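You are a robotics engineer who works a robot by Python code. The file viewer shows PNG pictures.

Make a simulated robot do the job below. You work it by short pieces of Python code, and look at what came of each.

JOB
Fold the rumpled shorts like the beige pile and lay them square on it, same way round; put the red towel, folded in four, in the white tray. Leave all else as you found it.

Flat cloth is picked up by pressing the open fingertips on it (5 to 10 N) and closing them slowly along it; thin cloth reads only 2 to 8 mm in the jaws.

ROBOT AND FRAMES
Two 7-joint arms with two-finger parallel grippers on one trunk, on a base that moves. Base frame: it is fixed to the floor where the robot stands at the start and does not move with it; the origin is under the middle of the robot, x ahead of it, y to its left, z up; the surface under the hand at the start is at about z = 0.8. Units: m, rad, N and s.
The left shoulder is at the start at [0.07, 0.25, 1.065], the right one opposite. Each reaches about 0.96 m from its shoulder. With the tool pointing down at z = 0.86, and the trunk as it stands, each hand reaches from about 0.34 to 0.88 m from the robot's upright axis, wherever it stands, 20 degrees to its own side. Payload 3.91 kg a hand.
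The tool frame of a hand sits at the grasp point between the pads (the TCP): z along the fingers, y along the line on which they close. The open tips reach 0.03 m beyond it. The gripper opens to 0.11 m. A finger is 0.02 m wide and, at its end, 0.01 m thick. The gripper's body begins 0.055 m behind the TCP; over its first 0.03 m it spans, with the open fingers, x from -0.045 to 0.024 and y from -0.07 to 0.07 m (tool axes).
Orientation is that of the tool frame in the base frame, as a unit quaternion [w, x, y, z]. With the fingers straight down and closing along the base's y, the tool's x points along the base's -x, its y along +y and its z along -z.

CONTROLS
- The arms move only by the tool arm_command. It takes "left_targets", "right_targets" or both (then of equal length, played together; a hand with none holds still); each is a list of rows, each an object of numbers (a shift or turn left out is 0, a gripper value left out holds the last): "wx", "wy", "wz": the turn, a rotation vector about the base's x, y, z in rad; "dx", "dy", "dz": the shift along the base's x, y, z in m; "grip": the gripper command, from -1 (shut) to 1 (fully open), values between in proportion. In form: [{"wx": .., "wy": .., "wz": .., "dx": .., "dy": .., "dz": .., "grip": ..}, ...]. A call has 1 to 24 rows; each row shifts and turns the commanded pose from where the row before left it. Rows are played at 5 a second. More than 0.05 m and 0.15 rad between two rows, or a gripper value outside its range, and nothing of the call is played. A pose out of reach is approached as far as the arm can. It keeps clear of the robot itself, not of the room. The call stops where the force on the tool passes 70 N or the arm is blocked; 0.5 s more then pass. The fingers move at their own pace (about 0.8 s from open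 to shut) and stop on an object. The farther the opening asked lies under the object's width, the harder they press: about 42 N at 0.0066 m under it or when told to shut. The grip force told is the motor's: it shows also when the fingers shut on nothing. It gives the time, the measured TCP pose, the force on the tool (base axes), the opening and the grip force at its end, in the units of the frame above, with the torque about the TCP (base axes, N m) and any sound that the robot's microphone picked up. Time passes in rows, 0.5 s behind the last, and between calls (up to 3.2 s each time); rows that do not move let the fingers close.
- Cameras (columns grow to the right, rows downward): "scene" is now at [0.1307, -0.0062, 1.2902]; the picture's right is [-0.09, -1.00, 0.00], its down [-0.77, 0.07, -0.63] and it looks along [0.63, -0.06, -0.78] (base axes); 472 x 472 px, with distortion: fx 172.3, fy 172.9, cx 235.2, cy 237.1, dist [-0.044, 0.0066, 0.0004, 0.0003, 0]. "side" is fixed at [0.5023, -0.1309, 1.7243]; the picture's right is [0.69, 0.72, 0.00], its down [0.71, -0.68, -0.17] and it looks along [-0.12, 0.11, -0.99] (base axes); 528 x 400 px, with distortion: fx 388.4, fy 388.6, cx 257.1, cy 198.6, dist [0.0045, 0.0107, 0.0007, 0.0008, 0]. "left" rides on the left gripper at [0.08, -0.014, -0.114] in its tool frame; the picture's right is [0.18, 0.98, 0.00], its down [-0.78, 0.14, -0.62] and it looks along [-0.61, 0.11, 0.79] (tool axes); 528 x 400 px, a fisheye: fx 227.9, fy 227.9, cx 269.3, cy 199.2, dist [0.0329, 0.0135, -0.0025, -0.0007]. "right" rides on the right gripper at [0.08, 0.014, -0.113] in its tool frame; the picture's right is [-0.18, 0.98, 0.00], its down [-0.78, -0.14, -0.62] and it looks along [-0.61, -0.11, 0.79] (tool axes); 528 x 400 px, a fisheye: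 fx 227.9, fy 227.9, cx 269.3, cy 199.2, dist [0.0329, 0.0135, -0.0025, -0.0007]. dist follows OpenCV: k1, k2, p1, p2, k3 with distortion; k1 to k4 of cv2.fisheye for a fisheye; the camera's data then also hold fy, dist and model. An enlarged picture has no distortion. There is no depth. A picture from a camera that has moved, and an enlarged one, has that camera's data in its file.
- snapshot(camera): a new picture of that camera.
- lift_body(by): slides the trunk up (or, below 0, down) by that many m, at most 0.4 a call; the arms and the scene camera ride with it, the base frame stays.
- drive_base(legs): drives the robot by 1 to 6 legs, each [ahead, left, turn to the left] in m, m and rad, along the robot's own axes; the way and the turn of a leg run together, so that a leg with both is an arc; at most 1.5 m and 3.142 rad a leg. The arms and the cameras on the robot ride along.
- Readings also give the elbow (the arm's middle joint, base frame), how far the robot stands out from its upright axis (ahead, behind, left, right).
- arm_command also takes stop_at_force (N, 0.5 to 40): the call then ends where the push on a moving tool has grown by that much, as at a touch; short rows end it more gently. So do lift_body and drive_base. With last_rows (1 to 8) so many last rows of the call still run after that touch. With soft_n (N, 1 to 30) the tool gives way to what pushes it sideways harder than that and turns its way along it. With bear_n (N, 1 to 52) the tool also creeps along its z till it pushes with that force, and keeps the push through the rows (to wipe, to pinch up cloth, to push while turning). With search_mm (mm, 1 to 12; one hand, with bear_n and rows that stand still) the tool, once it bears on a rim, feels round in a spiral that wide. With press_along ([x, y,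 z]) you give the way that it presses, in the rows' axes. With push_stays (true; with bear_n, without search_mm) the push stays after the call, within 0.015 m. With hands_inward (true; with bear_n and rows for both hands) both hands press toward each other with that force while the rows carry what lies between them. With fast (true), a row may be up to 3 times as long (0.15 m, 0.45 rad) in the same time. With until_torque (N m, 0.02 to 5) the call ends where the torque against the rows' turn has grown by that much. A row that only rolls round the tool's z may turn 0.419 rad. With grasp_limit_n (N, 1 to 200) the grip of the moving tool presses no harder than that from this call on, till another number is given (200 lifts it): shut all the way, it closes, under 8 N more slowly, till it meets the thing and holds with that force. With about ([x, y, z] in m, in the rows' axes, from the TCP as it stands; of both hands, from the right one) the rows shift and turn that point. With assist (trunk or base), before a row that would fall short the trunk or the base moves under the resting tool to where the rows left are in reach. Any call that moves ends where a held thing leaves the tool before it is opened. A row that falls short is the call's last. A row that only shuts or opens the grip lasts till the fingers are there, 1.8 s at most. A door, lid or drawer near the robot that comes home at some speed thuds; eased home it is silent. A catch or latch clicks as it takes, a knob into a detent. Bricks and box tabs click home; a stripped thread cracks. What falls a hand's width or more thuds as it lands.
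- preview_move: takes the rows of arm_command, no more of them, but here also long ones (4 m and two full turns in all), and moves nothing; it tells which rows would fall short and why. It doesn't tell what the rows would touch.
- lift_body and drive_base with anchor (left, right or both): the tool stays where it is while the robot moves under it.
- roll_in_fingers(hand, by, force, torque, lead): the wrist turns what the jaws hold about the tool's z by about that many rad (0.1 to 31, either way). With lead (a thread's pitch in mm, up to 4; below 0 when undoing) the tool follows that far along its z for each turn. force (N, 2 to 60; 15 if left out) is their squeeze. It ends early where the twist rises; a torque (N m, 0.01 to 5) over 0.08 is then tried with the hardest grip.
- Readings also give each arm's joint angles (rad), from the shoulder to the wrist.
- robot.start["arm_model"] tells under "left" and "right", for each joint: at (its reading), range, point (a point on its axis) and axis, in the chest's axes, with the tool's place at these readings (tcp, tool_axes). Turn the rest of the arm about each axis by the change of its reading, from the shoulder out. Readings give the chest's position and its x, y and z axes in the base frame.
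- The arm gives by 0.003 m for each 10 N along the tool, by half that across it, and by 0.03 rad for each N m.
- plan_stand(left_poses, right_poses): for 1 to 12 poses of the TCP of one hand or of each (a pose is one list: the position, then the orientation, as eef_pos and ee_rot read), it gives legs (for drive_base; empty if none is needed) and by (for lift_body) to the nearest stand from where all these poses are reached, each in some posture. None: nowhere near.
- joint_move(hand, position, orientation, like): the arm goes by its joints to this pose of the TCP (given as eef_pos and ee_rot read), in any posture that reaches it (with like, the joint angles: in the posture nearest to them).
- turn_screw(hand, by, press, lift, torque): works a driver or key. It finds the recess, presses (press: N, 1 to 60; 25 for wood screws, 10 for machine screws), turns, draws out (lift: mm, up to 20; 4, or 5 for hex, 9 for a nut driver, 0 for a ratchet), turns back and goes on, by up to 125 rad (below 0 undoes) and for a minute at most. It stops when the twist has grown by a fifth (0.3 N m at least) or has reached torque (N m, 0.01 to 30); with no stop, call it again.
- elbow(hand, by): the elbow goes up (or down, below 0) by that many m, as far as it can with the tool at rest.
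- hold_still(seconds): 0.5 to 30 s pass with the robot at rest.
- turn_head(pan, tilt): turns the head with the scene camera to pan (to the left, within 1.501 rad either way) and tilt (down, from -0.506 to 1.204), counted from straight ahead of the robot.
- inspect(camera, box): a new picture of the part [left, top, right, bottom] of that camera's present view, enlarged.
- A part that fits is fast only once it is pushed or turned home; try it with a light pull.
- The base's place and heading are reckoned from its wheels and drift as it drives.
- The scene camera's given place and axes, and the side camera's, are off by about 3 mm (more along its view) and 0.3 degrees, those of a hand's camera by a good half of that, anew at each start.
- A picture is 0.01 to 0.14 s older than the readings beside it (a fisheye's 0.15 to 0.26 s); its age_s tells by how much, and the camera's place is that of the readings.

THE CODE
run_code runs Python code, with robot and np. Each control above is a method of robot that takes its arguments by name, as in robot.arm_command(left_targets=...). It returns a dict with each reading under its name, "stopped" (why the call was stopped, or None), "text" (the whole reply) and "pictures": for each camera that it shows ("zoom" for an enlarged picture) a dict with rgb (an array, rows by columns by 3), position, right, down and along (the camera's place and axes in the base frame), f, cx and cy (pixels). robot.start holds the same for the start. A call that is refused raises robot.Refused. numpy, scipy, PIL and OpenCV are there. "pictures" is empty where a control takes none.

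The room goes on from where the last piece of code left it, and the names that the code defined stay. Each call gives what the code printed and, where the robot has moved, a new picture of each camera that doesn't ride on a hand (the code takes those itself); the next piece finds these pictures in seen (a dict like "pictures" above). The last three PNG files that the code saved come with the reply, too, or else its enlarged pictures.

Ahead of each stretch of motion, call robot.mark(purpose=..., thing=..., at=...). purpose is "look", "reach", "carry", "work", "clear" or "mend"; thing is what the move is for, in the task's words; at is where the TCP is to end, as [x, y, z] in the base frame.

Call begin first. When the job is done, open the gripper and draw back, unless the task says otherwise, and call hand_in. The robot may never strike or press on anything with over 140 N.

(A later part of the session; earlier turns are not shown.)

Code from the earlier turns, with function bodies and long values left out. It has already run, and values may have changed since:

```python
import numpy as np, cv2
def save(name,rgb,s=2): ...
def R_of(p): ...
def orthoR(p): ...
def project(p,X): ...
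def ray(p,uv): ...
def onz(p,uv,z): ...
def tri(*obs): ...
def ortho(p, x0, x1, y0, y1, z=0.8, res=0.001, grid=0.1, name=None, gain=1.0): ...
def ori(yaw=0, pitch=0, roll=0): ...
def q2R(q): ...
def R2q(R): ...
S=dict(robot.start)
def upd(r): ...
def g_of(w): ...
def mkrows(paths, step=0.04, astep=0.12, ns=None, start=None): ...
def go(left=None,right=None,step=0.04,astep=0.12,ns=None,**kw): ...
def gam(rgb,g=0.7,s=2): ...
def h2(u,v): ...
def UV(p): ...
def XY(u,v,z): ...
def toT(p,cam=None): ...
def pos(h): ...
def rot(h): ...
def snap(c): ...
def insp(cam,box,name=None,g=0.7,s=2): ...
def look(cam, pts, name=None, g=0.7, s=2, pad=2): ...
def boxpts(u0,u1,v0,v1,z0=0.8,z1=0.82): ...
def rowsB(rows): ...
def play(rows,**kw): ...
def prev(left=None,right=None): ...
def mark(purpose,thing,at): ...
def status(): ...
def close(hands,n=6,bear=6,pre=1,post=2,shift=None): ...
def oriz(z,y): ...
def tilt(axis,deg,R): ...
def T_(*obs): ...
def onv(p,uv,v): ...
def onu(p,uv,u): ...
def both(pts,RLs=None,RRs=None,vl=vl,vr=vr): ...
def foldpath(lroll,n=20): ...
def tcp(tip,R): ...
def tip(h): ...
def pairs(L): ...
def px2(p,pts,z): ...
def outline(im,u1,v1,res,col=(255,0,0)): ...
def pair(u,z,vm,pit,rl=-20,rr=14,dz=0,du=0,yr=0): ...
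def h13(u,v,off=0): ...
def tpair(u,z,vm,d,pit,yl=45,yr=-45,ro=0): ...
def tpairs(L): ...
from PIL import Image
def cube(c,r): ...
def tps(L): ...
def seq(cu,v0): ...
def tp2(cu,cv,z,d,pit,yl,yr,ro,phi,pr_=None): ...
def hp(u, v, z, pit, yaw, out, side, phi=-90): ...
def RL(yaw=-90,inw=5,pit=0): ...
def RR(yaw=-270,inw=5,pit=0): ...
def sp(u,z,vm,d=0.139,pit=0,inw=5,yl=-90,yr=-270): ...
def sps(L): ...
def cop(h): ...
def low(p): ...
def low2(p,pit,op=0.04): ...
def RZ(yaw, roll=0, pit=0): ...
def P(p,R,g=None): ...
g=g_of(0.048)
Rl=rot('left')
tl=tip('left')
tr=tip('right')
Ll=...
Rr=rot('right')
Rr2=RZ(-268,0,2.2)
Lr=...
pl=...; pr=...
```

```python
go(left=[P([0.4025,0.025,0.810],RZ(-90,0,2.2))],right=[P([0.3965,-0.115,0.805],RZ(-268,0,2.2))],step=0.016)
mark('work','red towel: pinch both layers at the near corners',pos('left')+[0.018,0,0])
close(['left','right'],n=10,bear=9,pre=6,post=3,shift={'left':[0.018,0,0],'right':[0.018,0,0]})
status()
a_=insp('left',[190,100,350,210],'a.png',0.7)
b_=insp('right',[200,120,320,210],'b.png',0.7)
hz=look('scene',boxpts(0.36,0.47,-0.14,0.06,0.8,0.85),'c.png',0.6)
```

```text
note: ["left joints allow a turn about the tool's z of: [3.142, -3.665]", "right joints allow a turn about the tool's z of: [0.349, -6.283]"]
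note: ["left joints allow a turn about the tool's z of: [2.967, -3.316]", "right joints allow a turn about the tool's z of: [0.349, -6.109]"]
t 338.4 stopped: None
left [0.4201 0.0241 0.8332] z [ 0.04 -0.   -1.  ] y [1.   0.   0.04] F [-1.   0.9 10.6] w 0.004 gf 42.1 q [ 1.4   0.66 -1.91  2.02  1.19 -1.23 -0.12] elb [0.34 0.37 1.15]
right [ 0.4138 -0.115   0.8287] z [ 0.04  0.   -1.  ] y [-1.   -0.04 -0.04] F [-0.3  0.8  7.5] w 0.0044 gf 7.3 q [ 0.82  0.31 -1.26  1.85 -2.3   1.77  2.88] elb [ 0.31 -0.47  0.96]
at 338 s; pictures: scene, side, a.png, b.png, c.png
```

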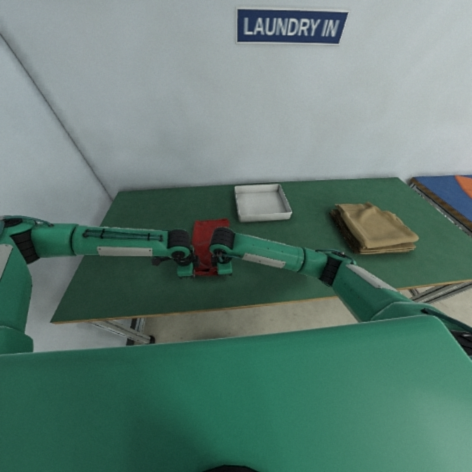

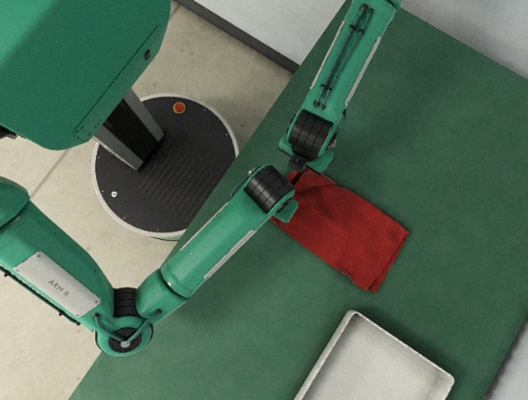

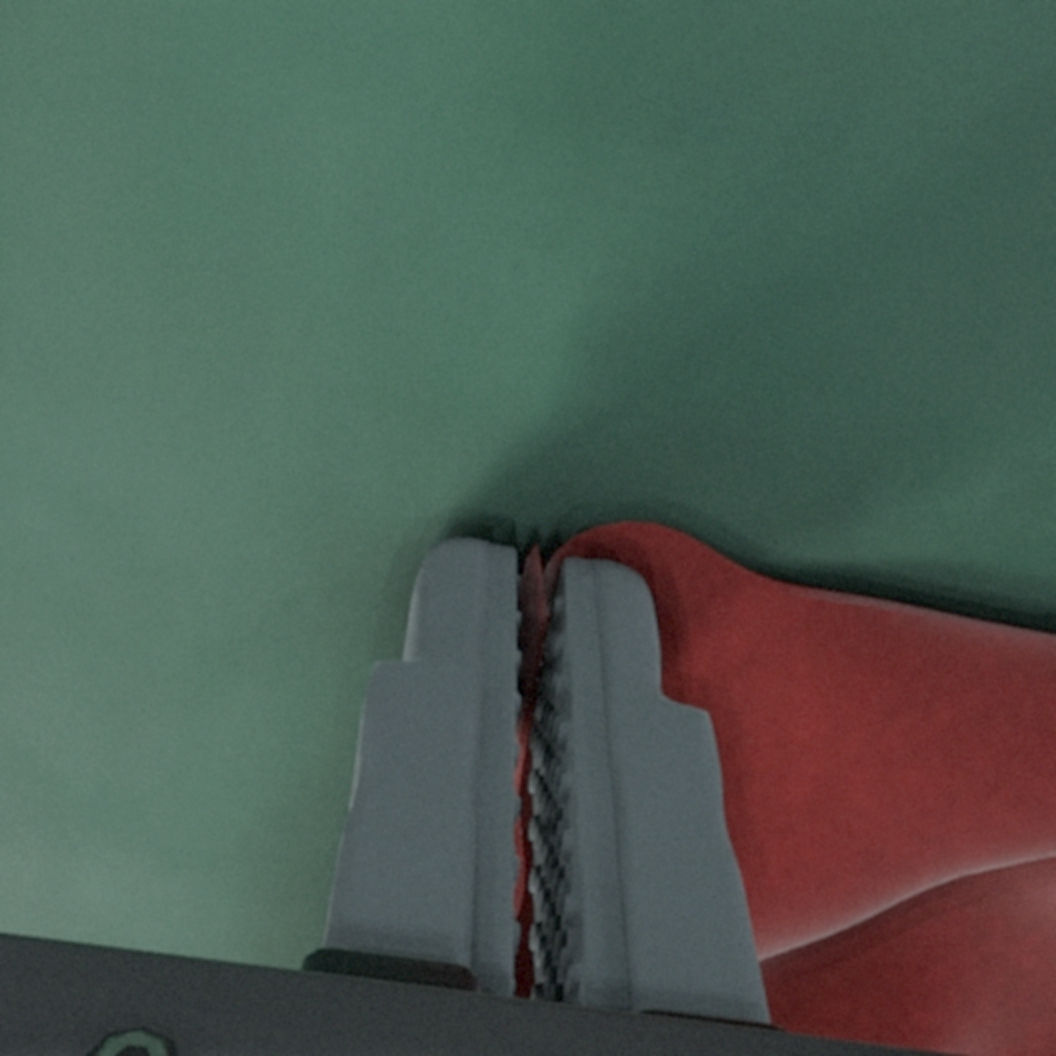

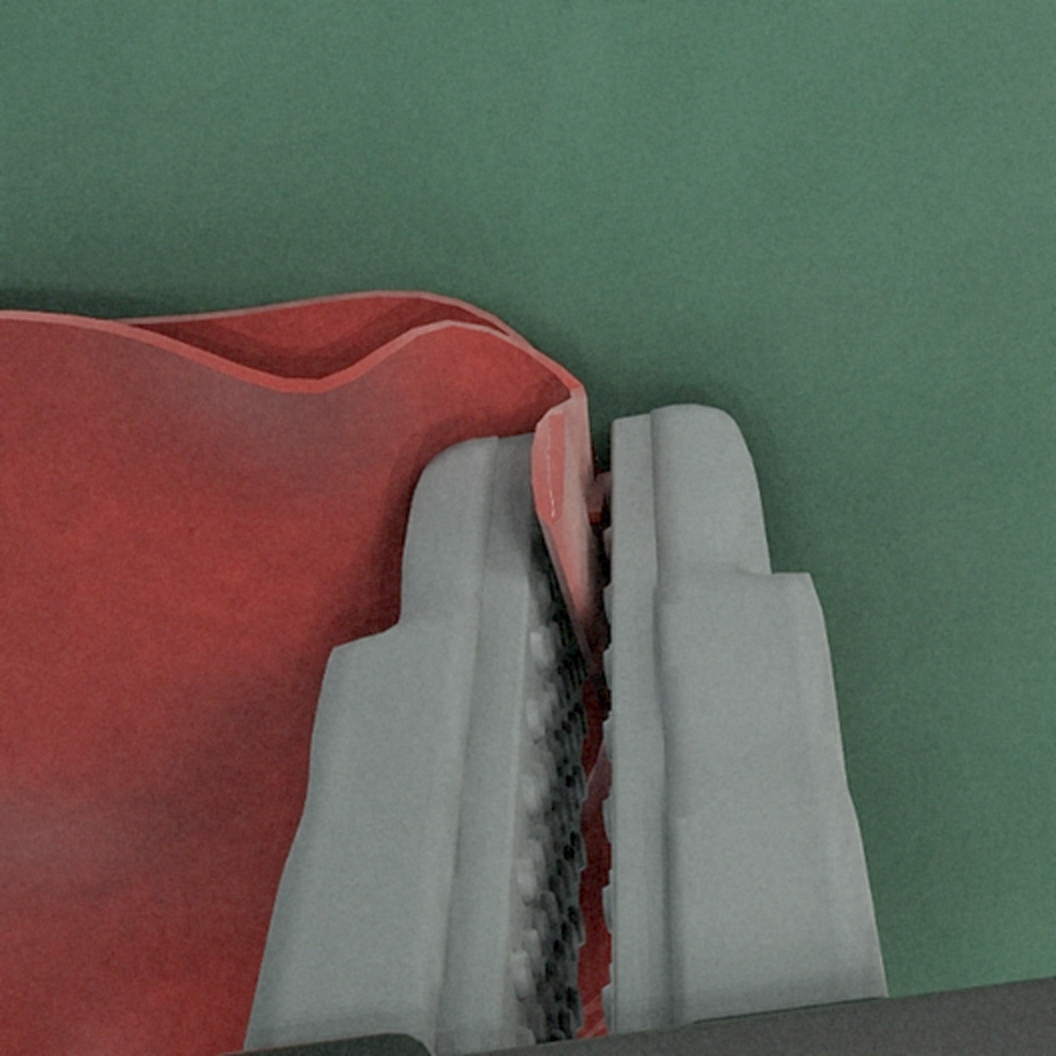

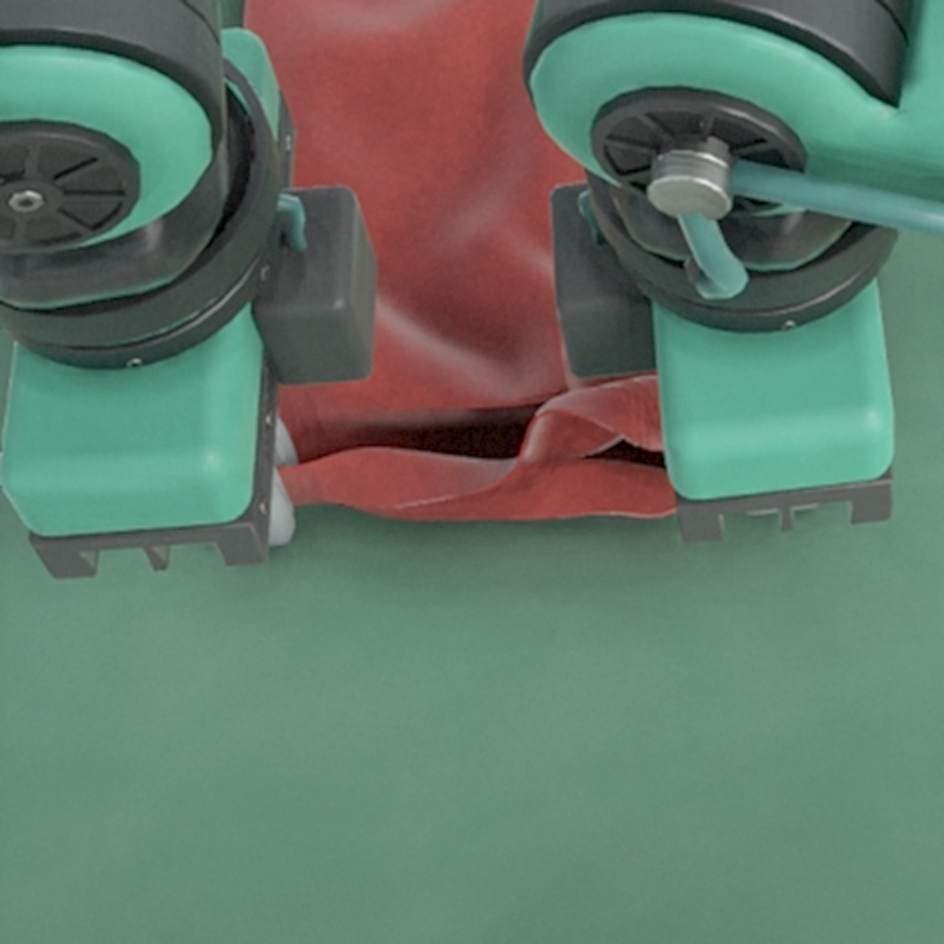

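```python
mark('work','red towel: light pull to check both layers are held',pos('left')+[0.005,0.004,0.03])
go(left=[P([0.423,0.0245,0.835],RZ(-90,0,2.2))],right=[P([0.419,-0.115,0.830],RZ(-268,0,2.2))],step=0.016)
status()
go(left=[(pos('left')+[0,0.006,0],None,None)],right=[(pos('right')+[0,-0.006,0],None,None)],step=0.003)
status()
b_=insp('right',[180,100,340,210],'b.png',0.7)
hz=look('scene',boxpts(0.38,0.47,-0.14,0.06,0.8,0.86),'c.png',0.6)
```

```text
note: ["left joints allow a turn about the tool's z of: [2.967, -3.316]", "right joints allow a turn about the tool's z of: [0.349, -6.109]"]
t 339.2 stopped: None
left [0.4223 0.0256 0.8616] z [ 0.03 -0.   -1.  ] y [1.   0.   0.03] F [0.7 0.7 0.5] w 0.004 gf 41.5 q [ 1.44  0.68 -1.88  2.05  1.25 -1.27 -0.13] elb [0.34 0.37 1.17]
right [ 0.4181 -0.1154  0.8562] z [ 0.04  0.   -1.  ] y [-1.   -0.04 -0.04] F [ 0.4  0.9 -0.7] w 0.004 gf 4.3 q [ 0.85  0.3  -1.23  1.88 -2.26  1.82  2.89] elb [ 0.32 -0.47  0.96]
note: ["left joints allow a turn about the tool's z of: [2.967, -3.316]", "right joints allow a turn about the tool's z of: [0.349, -6.109]"]
t 339.9 stopped: None
left [0.4228 0.031  0.8614] z [ 0.03 -0.   -1.  ] y [1.   0.   0.03] F [ 1.1 -2.1  0.6] w 0.004 gf 42.1 q [ 1.44  0.7  -1.88  2.05  1.25 -1.26 -0.14] elb [0.34 0.38 1.17]
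right [ 0.4184 -0.1203  0.8561] z [ 0.03  0.   -1.  ] y [-1.   -0.04 -0.03] F [ 0.5  3.6 -0.6] w 0.0038 gf 5.0 q [ 0.84  0.31 -1.22  1.88 -2.25  1.82  2.88] elb [ 0.32 -0.47  0.96]
at 340 s; pictures: scene, side, b.png, c.png
```

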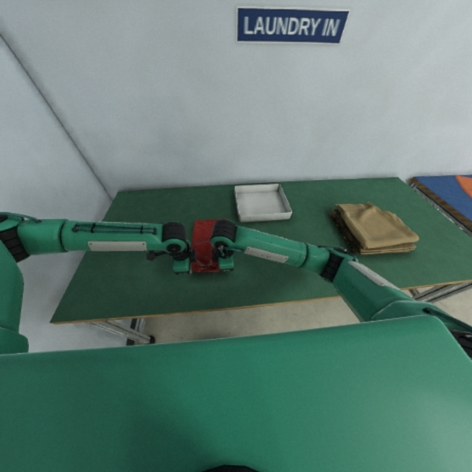

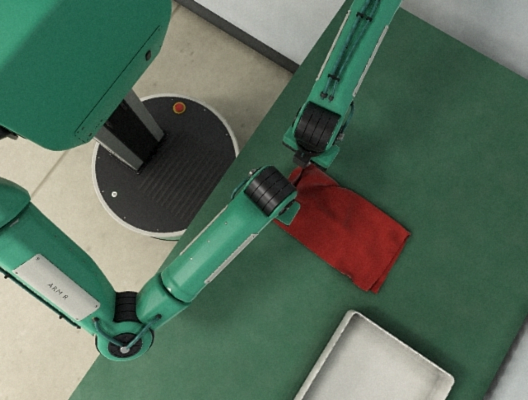

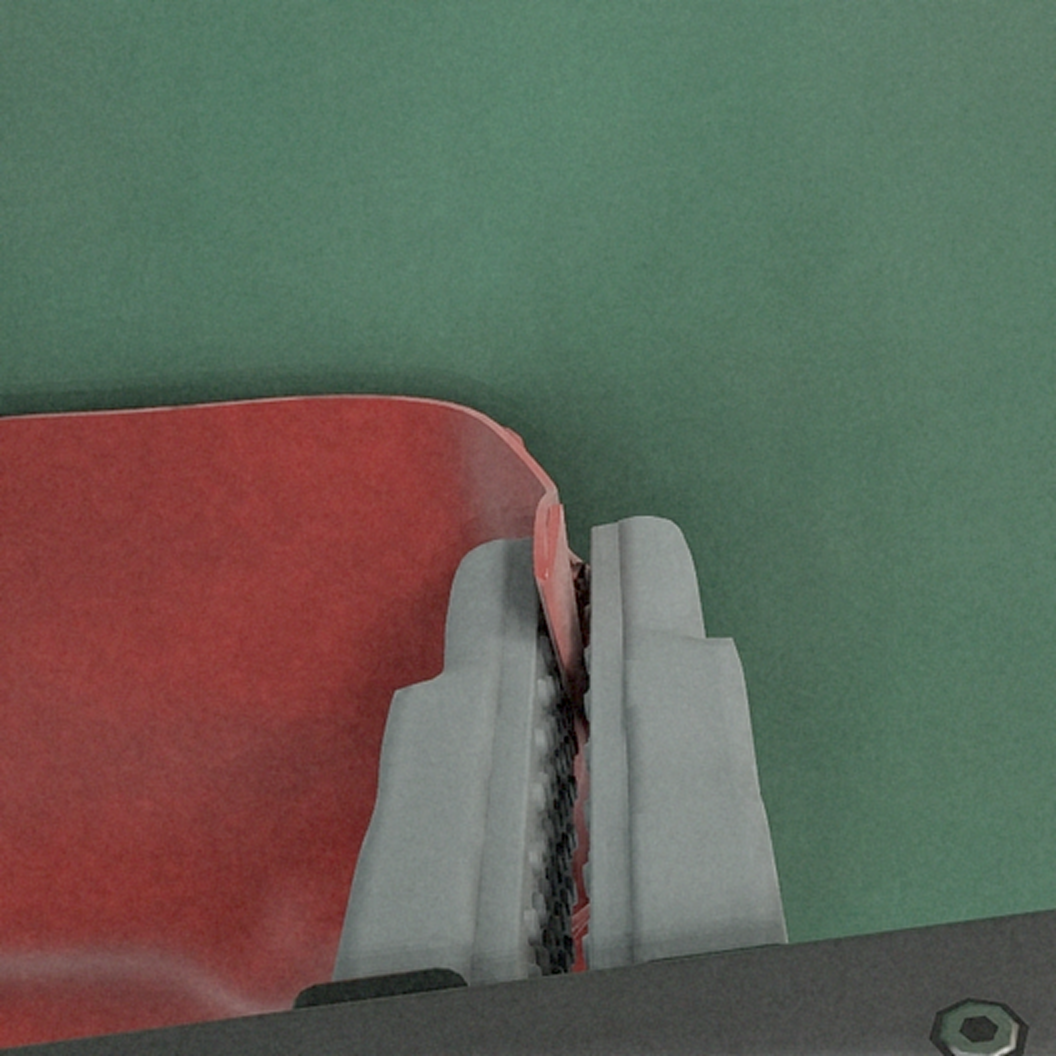

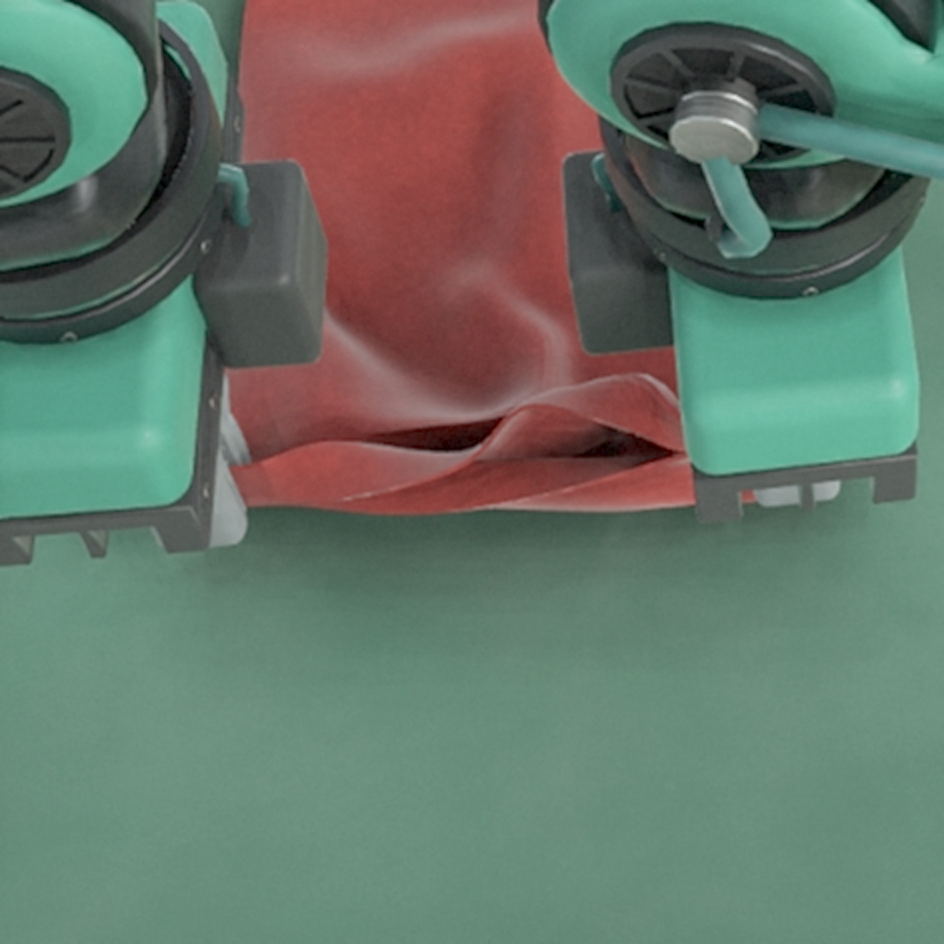

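```python
d=0.146
L=[(0.46,0.91,-0.045,d,4,0,-90,-267),(0.53,1.02,-0.045,d,7,0,-90,-266),(0.58,1.13,-0.05,d,10,0,-90,-266),(0.585,1.18,-0.085,d,12,0,-90,-267),(0.58,1.197,-0.117,d,13,0,-90,-268)]
F=[(0.58,1.13,-0.117,d,10,0),(0.68,1.04,-0.117,d,8,0),(0.77,0.955,-0.117,d,10,0),(0.68,0.93,-0.117,d,12,0),(0.61,0.82,-0.117,d,15,0)]
print(prev(**sps(L+F)))
if prev(**sps(L)):
    mark('carry','red towel: toward the white tray',sps(L)['left'][-1][0])
    go(**sps(L),step=0.028)
    status()
    hz=look('scene',boxpts(0.54,0.62,-0.23,0.0,0.85,1.21),'a.png',0.6)
    pl=snap('left'); pr=snap('right')
    Image.fromarray(np.vstack([gam(pl['rgb'],0.7,1.5),gam(pr['rgb'],0.7,1.5)])).save('b.png')
```

```text
preview: every row is in reach
True
preview: every row is in reach
note: ["left joints allow a turn about the tool's z of: [2.443, -3.491]", "right joints allow a turn about the tool's z of: [0.349, -5.585]"]
t 344.9 stopped: None
left [ 0.5725 -0.0451  1.2271] z [ 0.23  0.   -0.97] y [0.97 0.   0.23] F [1.3 0.6 0.9] w 0.004 gf 42.7 q [ 1.94  0.44 -1.56  1.6   1.7  -1.64 -0.4 ] elb [0.37 0.29 1.35]
right [ 0.5731 -0.1915  1.2266] z [ 0.22 -0.   -0.97] y [-0.97 -0.03 -0.22] F [ 0.6  1.  -1.2] w 0.0038 gf 4.2 q [ 1.83  0.44 -1.41  1.59 -1.54  1.75  2.7 ] elb [ 0.38 -0.52  1.31]
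at 345 s; pictures: scene, side, a.png, b.png
```

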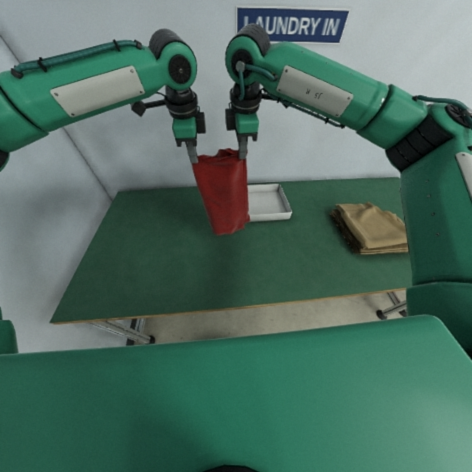

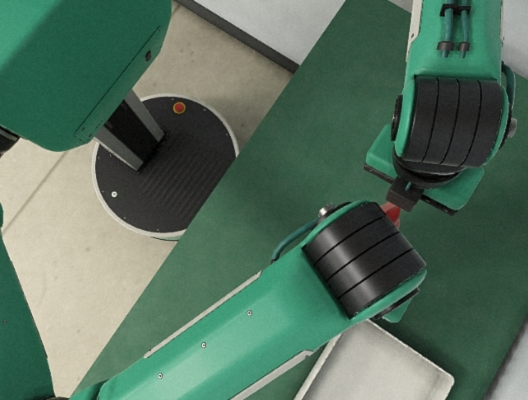

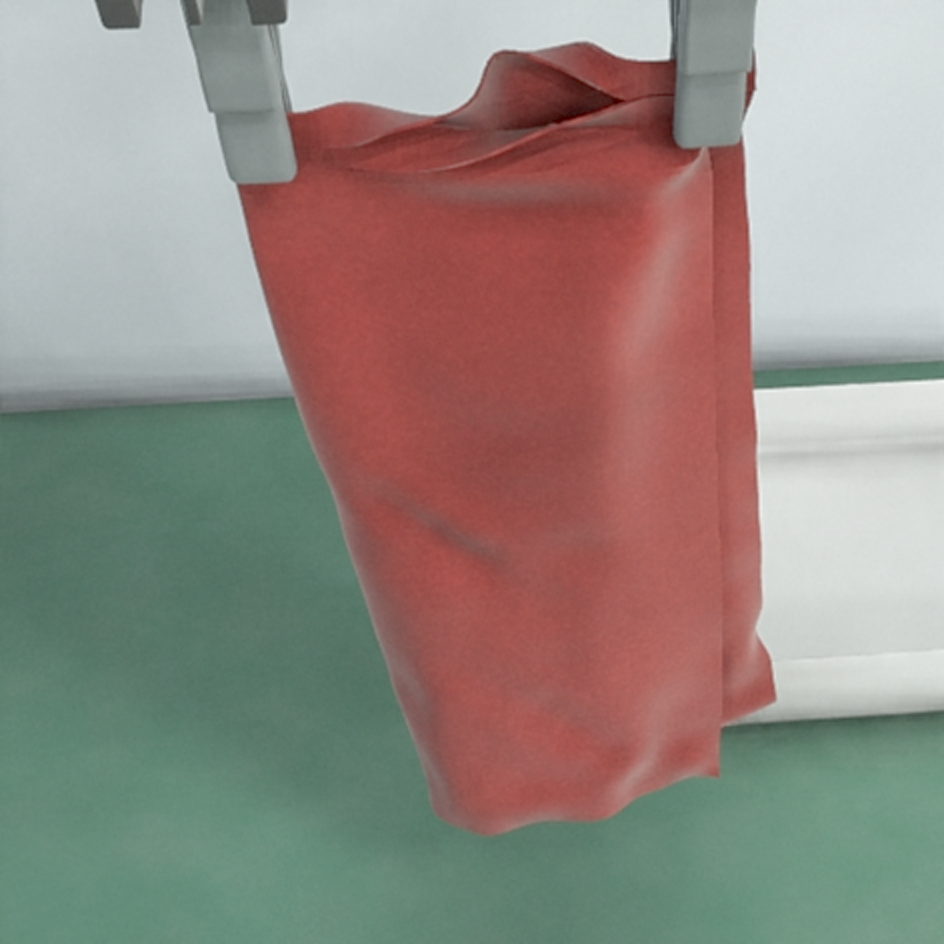

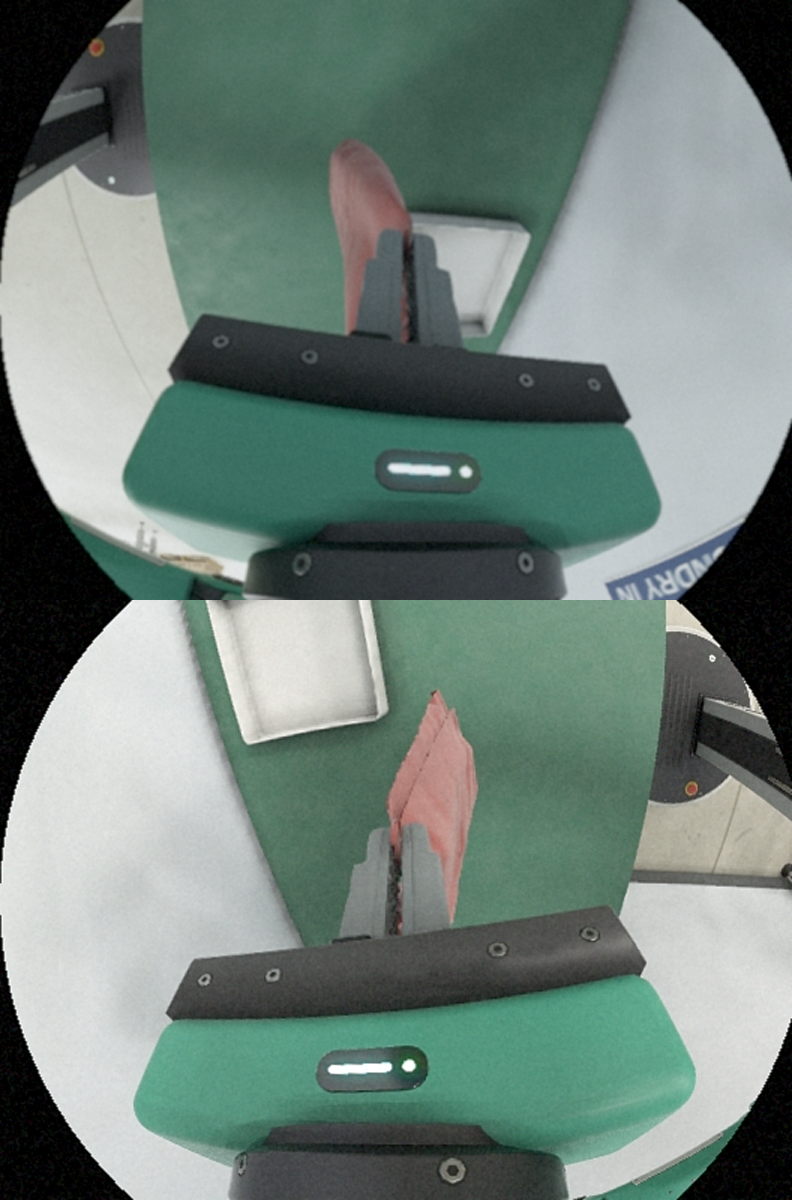

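```python
k=2/1.5
print('T r',T_((hz,(718,777)),(pr,(453*k,107*k))))
print('L r',T_((hz,(775,700)),(pr,(433*k,93*k))))
print('left',T_((hz,(440,818)),(pl,(348*k,140*k))))
print('mid',onu(hz,[h2(490,835),h2(600,820)],0.565))
tz=look('right',boxpts(0.66,0.97,-0.5,-0.17,0.8,0.86),None)
o=ortho(tz,0.64,1.0,-0.52,-0.14,z=0.849,res=0.0005,grid=0.02)
th=look('scene',boxpts(0.66,0.97,-0.5,-0.17,0.8,0.86),None)
o2=ortho(th,0.64,1.0,-0.52,-0.14,z=0.852,res=0.0005,grid=0.02)
Image.fromarray(np.hstack([o,o2])).save('a.png')
```

```text
T r (array([ 0.5876, -0.2106,  0.8756]), [0.0061, 0.0061])
L r (array([ 0.6049, -0.2361,  0.9095]), [0.0035, 0.0035])
left (array([ 0.5837, -0.0692,  0.8666]), [0.0009, 0.0009])
mid [[ 0.565      -0.09398952  0.87421263]
 [ 0.565      -0.14598129  0.87949051]]
at 345 s; pictures: a.png
```

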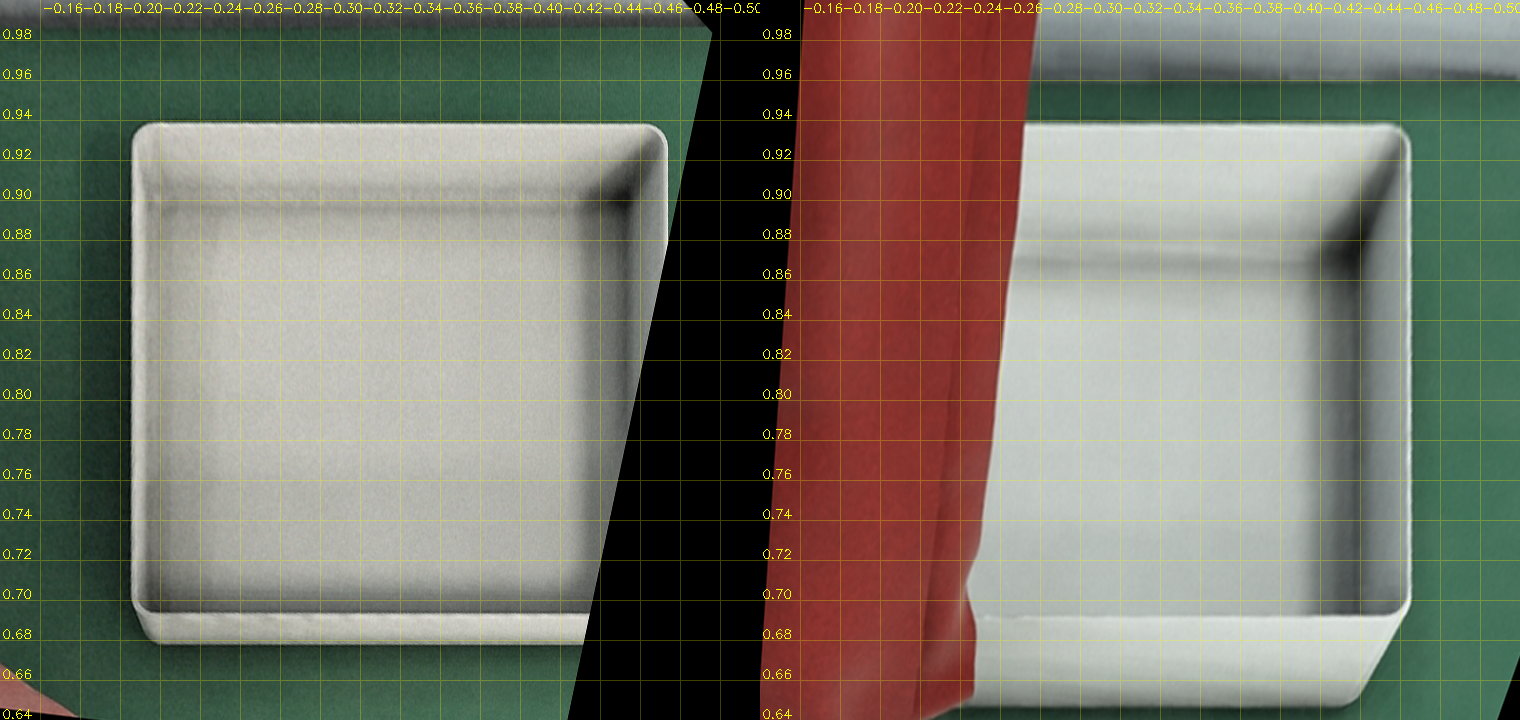

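```python
mark('carry','red towel: over the white tray',pos('left')+[0.138,-0.208,0.013])
go(left=[(pos('left')+[0,0,0.014],None,None)],right=[(pos('right')+[0,0,0.002],None,None)],step=0.014)
upd(robot.drive_base(legs=[[0.138,-0.208,0]]))
status(); print(S['robot x, y, heading'] if 'robot x, y, heading' in S else '')
hz=look('scene',boxpts(0.66,0.95,-0.48,-0.18,0.8,1.0),'a.png',0.7)
pl=snap('left'); pr=snap('right')
Image.fromarray(np.vstack([gam(pl['rgb'],0.7,1.5),gam(pr['rgb'],0.7,1.5)])).save('b.png')
o=ortho(pl,0.64,1.0,-0.52,-0.14,z=0.855,res=0.0005,grid=0.02)
o2=ortho(pr,0.64,1.0,-0.52,-0.14,z=0.849,res=0.0005,grid=0.02)
Image.fromarray(np.hstack([o,o2])).save('c.png')
print(tip('left'),tip('right'))
```

```text
note: ["left joints allow a turn about the tool's z of: [2.443, -3.491]", "right joints allow a turn about the tool's z of: [0.349, -5.585]"]
t 348.9 stopped: None
left [ 0.7119 -0.253   1.2402] z [ 0.23  0.   -0.97] y [0.97 0.   0.23] F [0.9 0.6 0.7] w 0.004 gf 41.3 q [ 1.96  0.43 -1.55  1.58  1.71 -1.66 -0.42] elb [0.51 0.07 1.36]
right [ 0.712  -0.4002  1.2285] z [ 0.22 -0.   -0.98] y [-0.97 -0.04 -0.22] F [ 0.8  0.8 -0.8] w 0.0038 gf 4.1 q [ 1.83  0.44 -1.41  1.59 -1.54  1.75  2.7 ] elb [ 0.52 -0.73  1.32]
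[0.1573, -0.296, 0.212]
[ 0.71868771 -0.25286627  1.21098893] [ 0.71863297 -0.40028944  1.19924348]
at 349 s; pictures: scene, side, a.png, b.png, c.png
```

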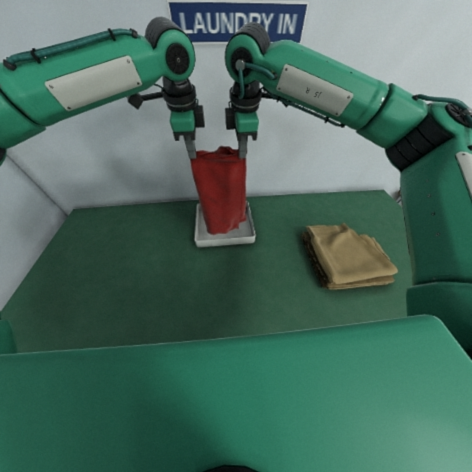

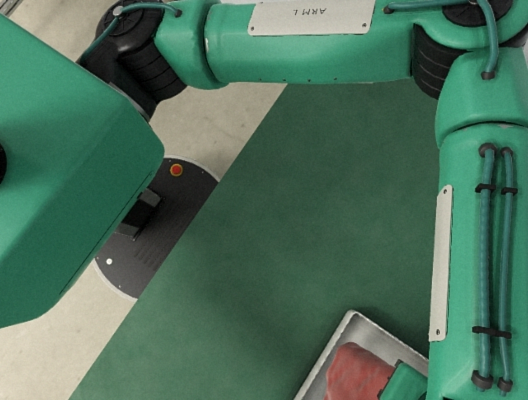

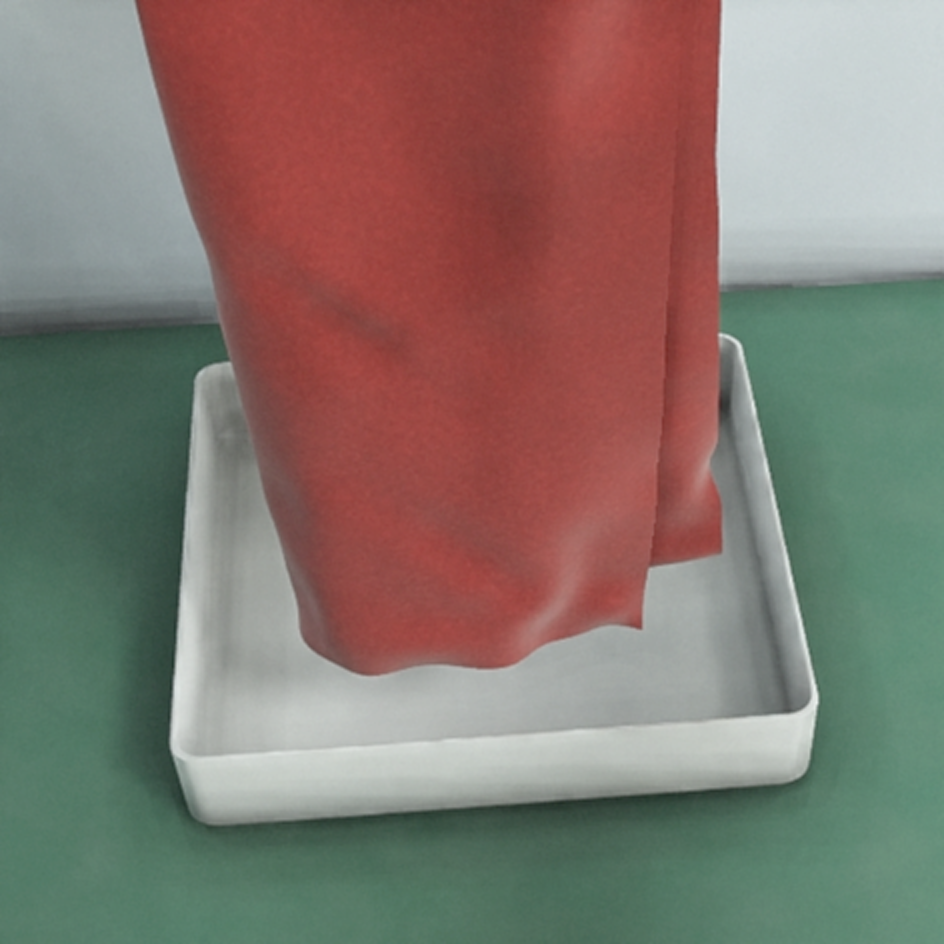

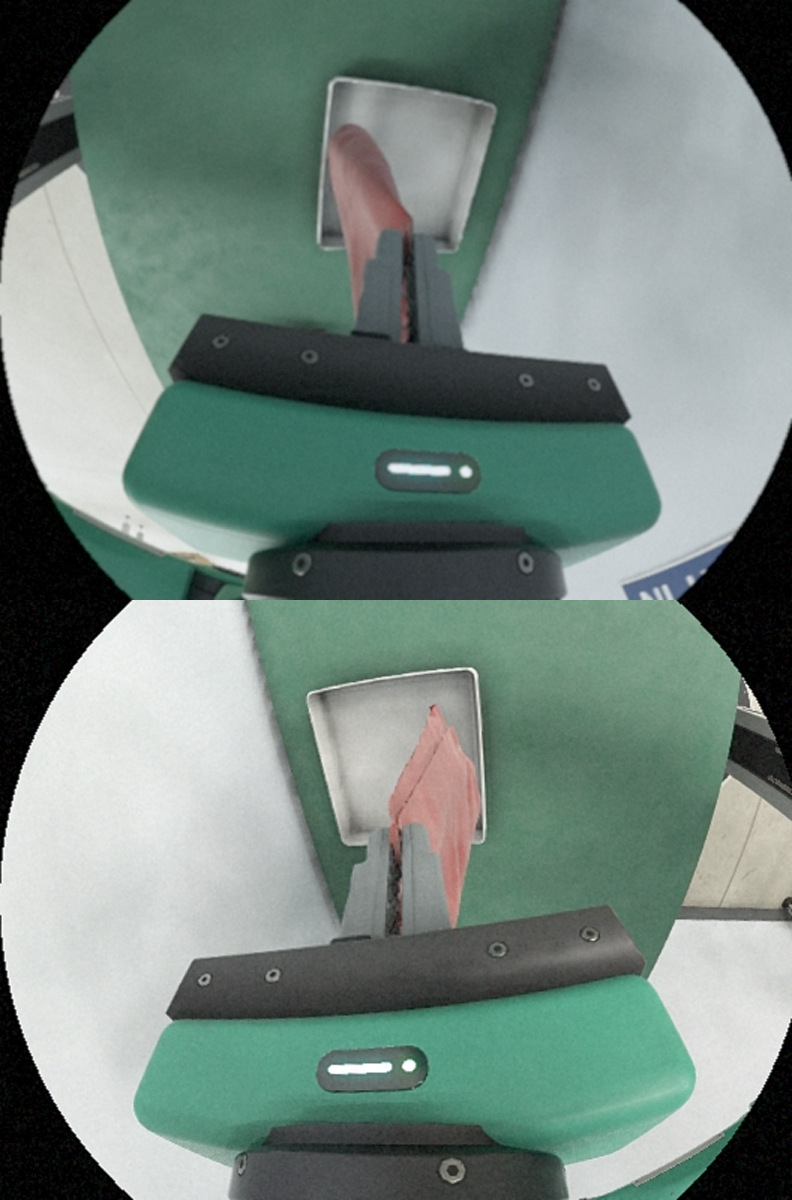

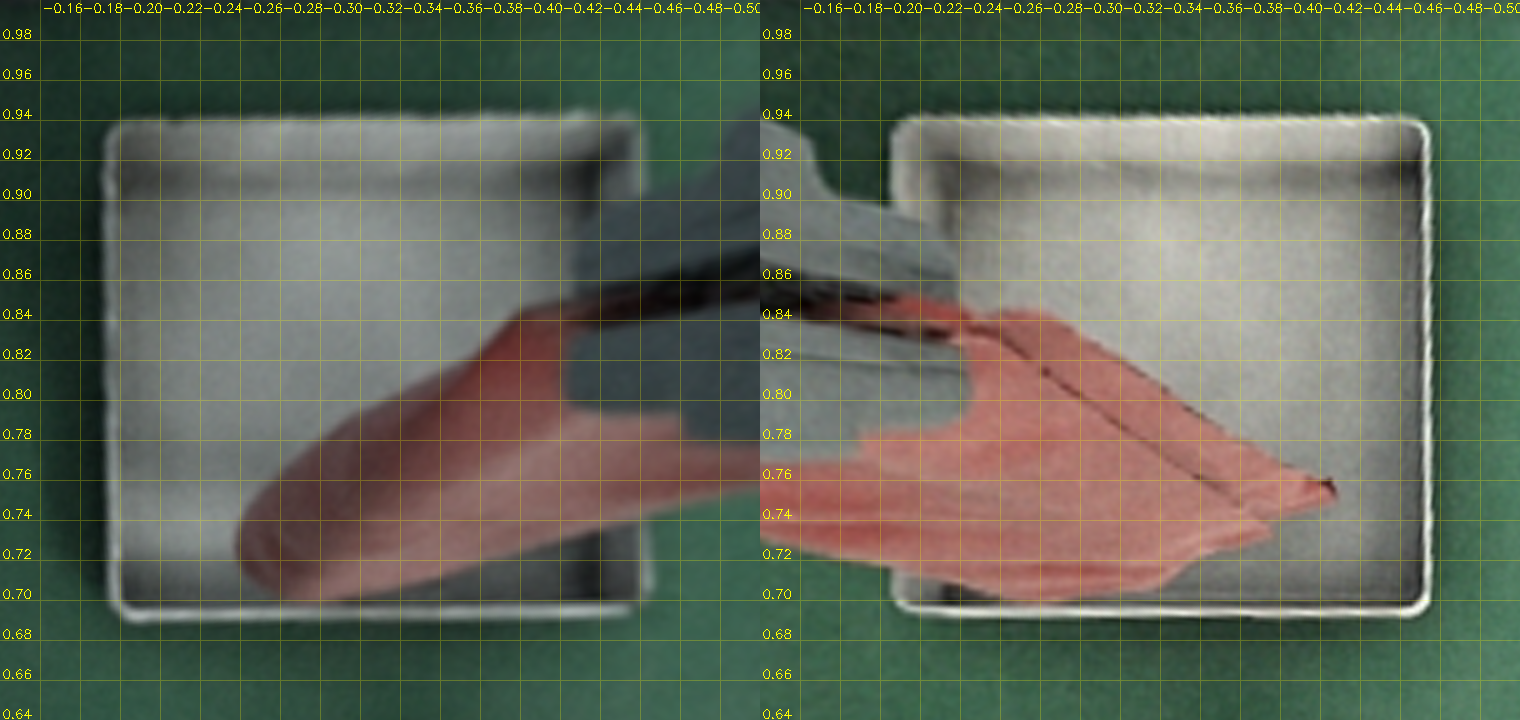

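```python
def sq(u,z,pit,du=0.0,dz=0.012,vm=-0.327,d=0.146,yr=-269):
    a=RL(-90,0,pit); b=RR(yr,0,pit)
    return (tcp([u+du,vm+d/2,z+dz],a),a,None),(tcp([u,vm-d/2,z],b),b,None)
def sqs(L):
    P_=[sq(*a) for a in L]; return dict(left=[p[0] for p in P_],right=[p[1] for p in P_])
L1=[(0.728,1.175,11),(0.727,1.135,8),(0.747,1.105,6),(0.80,1.05,4)]
L2=[(0.855,0.995,4),(0.903,0.945,6),(0.865,0.94,10),(0.82,0.92,14),(0.785,0.885,18),(0.765,0.85,20),(0.757,0.82,20)]
print(prev(**sqs(L1+L2)))
if prev(**sqs(L1)):
    mark('work','red towel: lay its lower half in the white tray',sqs(L1)['left'][-1][0])
    go(**sqs(L1),step=0.02)
    status()
    hz=look('scene',boxpts(0.66,0.95,-0.48,-0.18,0.8,0.95),'a.png',0.7)
    pl=snap('left'); pr=snap('right')
    Image.fromarray(np.vstack([gam(pl['rgb'],0.7,1.5),gam(pr['rgb'],0.7,1.5)])).save('b.png')
    o=ortho(pl,0.64,1.0,-0.52,-0.14,z=0.811,res=0.0005,grid=0.02)
    o2=ortho(pr,0.64,1.0,-0.52,-0.14,z=0.805,res=0.0005,grid=0.02)
    Image.fromarray(np.hstack([o,o2])).save('c.png')
```

```text
preview: every row is in reach
True
preview: every row is in reach
note: ["left joints allow a turn about the tool's z of: [2.269, -3.665]", "right joints allow a turn about the tool's z of: [0.524, -5.411]"]
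t 353.7 stopped: None
left [ 0.7982 -0.2539  1.0916] z [ 0.08  0.   -1.  ] y [1.   0.   0.08] F [0.9 0.8 0.5] w 0.004 gf 41.4 q [ 1.73  0.32 -1.65  1.26  1.66 -1.54 -0.63] elb [0.54 0.03 1.27]
right [ 0.7987 -0.4002  1.0802] z [ 0.07  0.   -1.  ] y [-1.   -0.02 -0.07] F [ 0.3  0.6 -0.8] w 0.0028 gf 42.3 q [ 1.62  0.33 -1.5   1.27 -1.61  1.62  2.49] elb [ 0.55 -0.69  1.24]
at 354 s; pictures: scene, side, a.png, b.png, c.png
```

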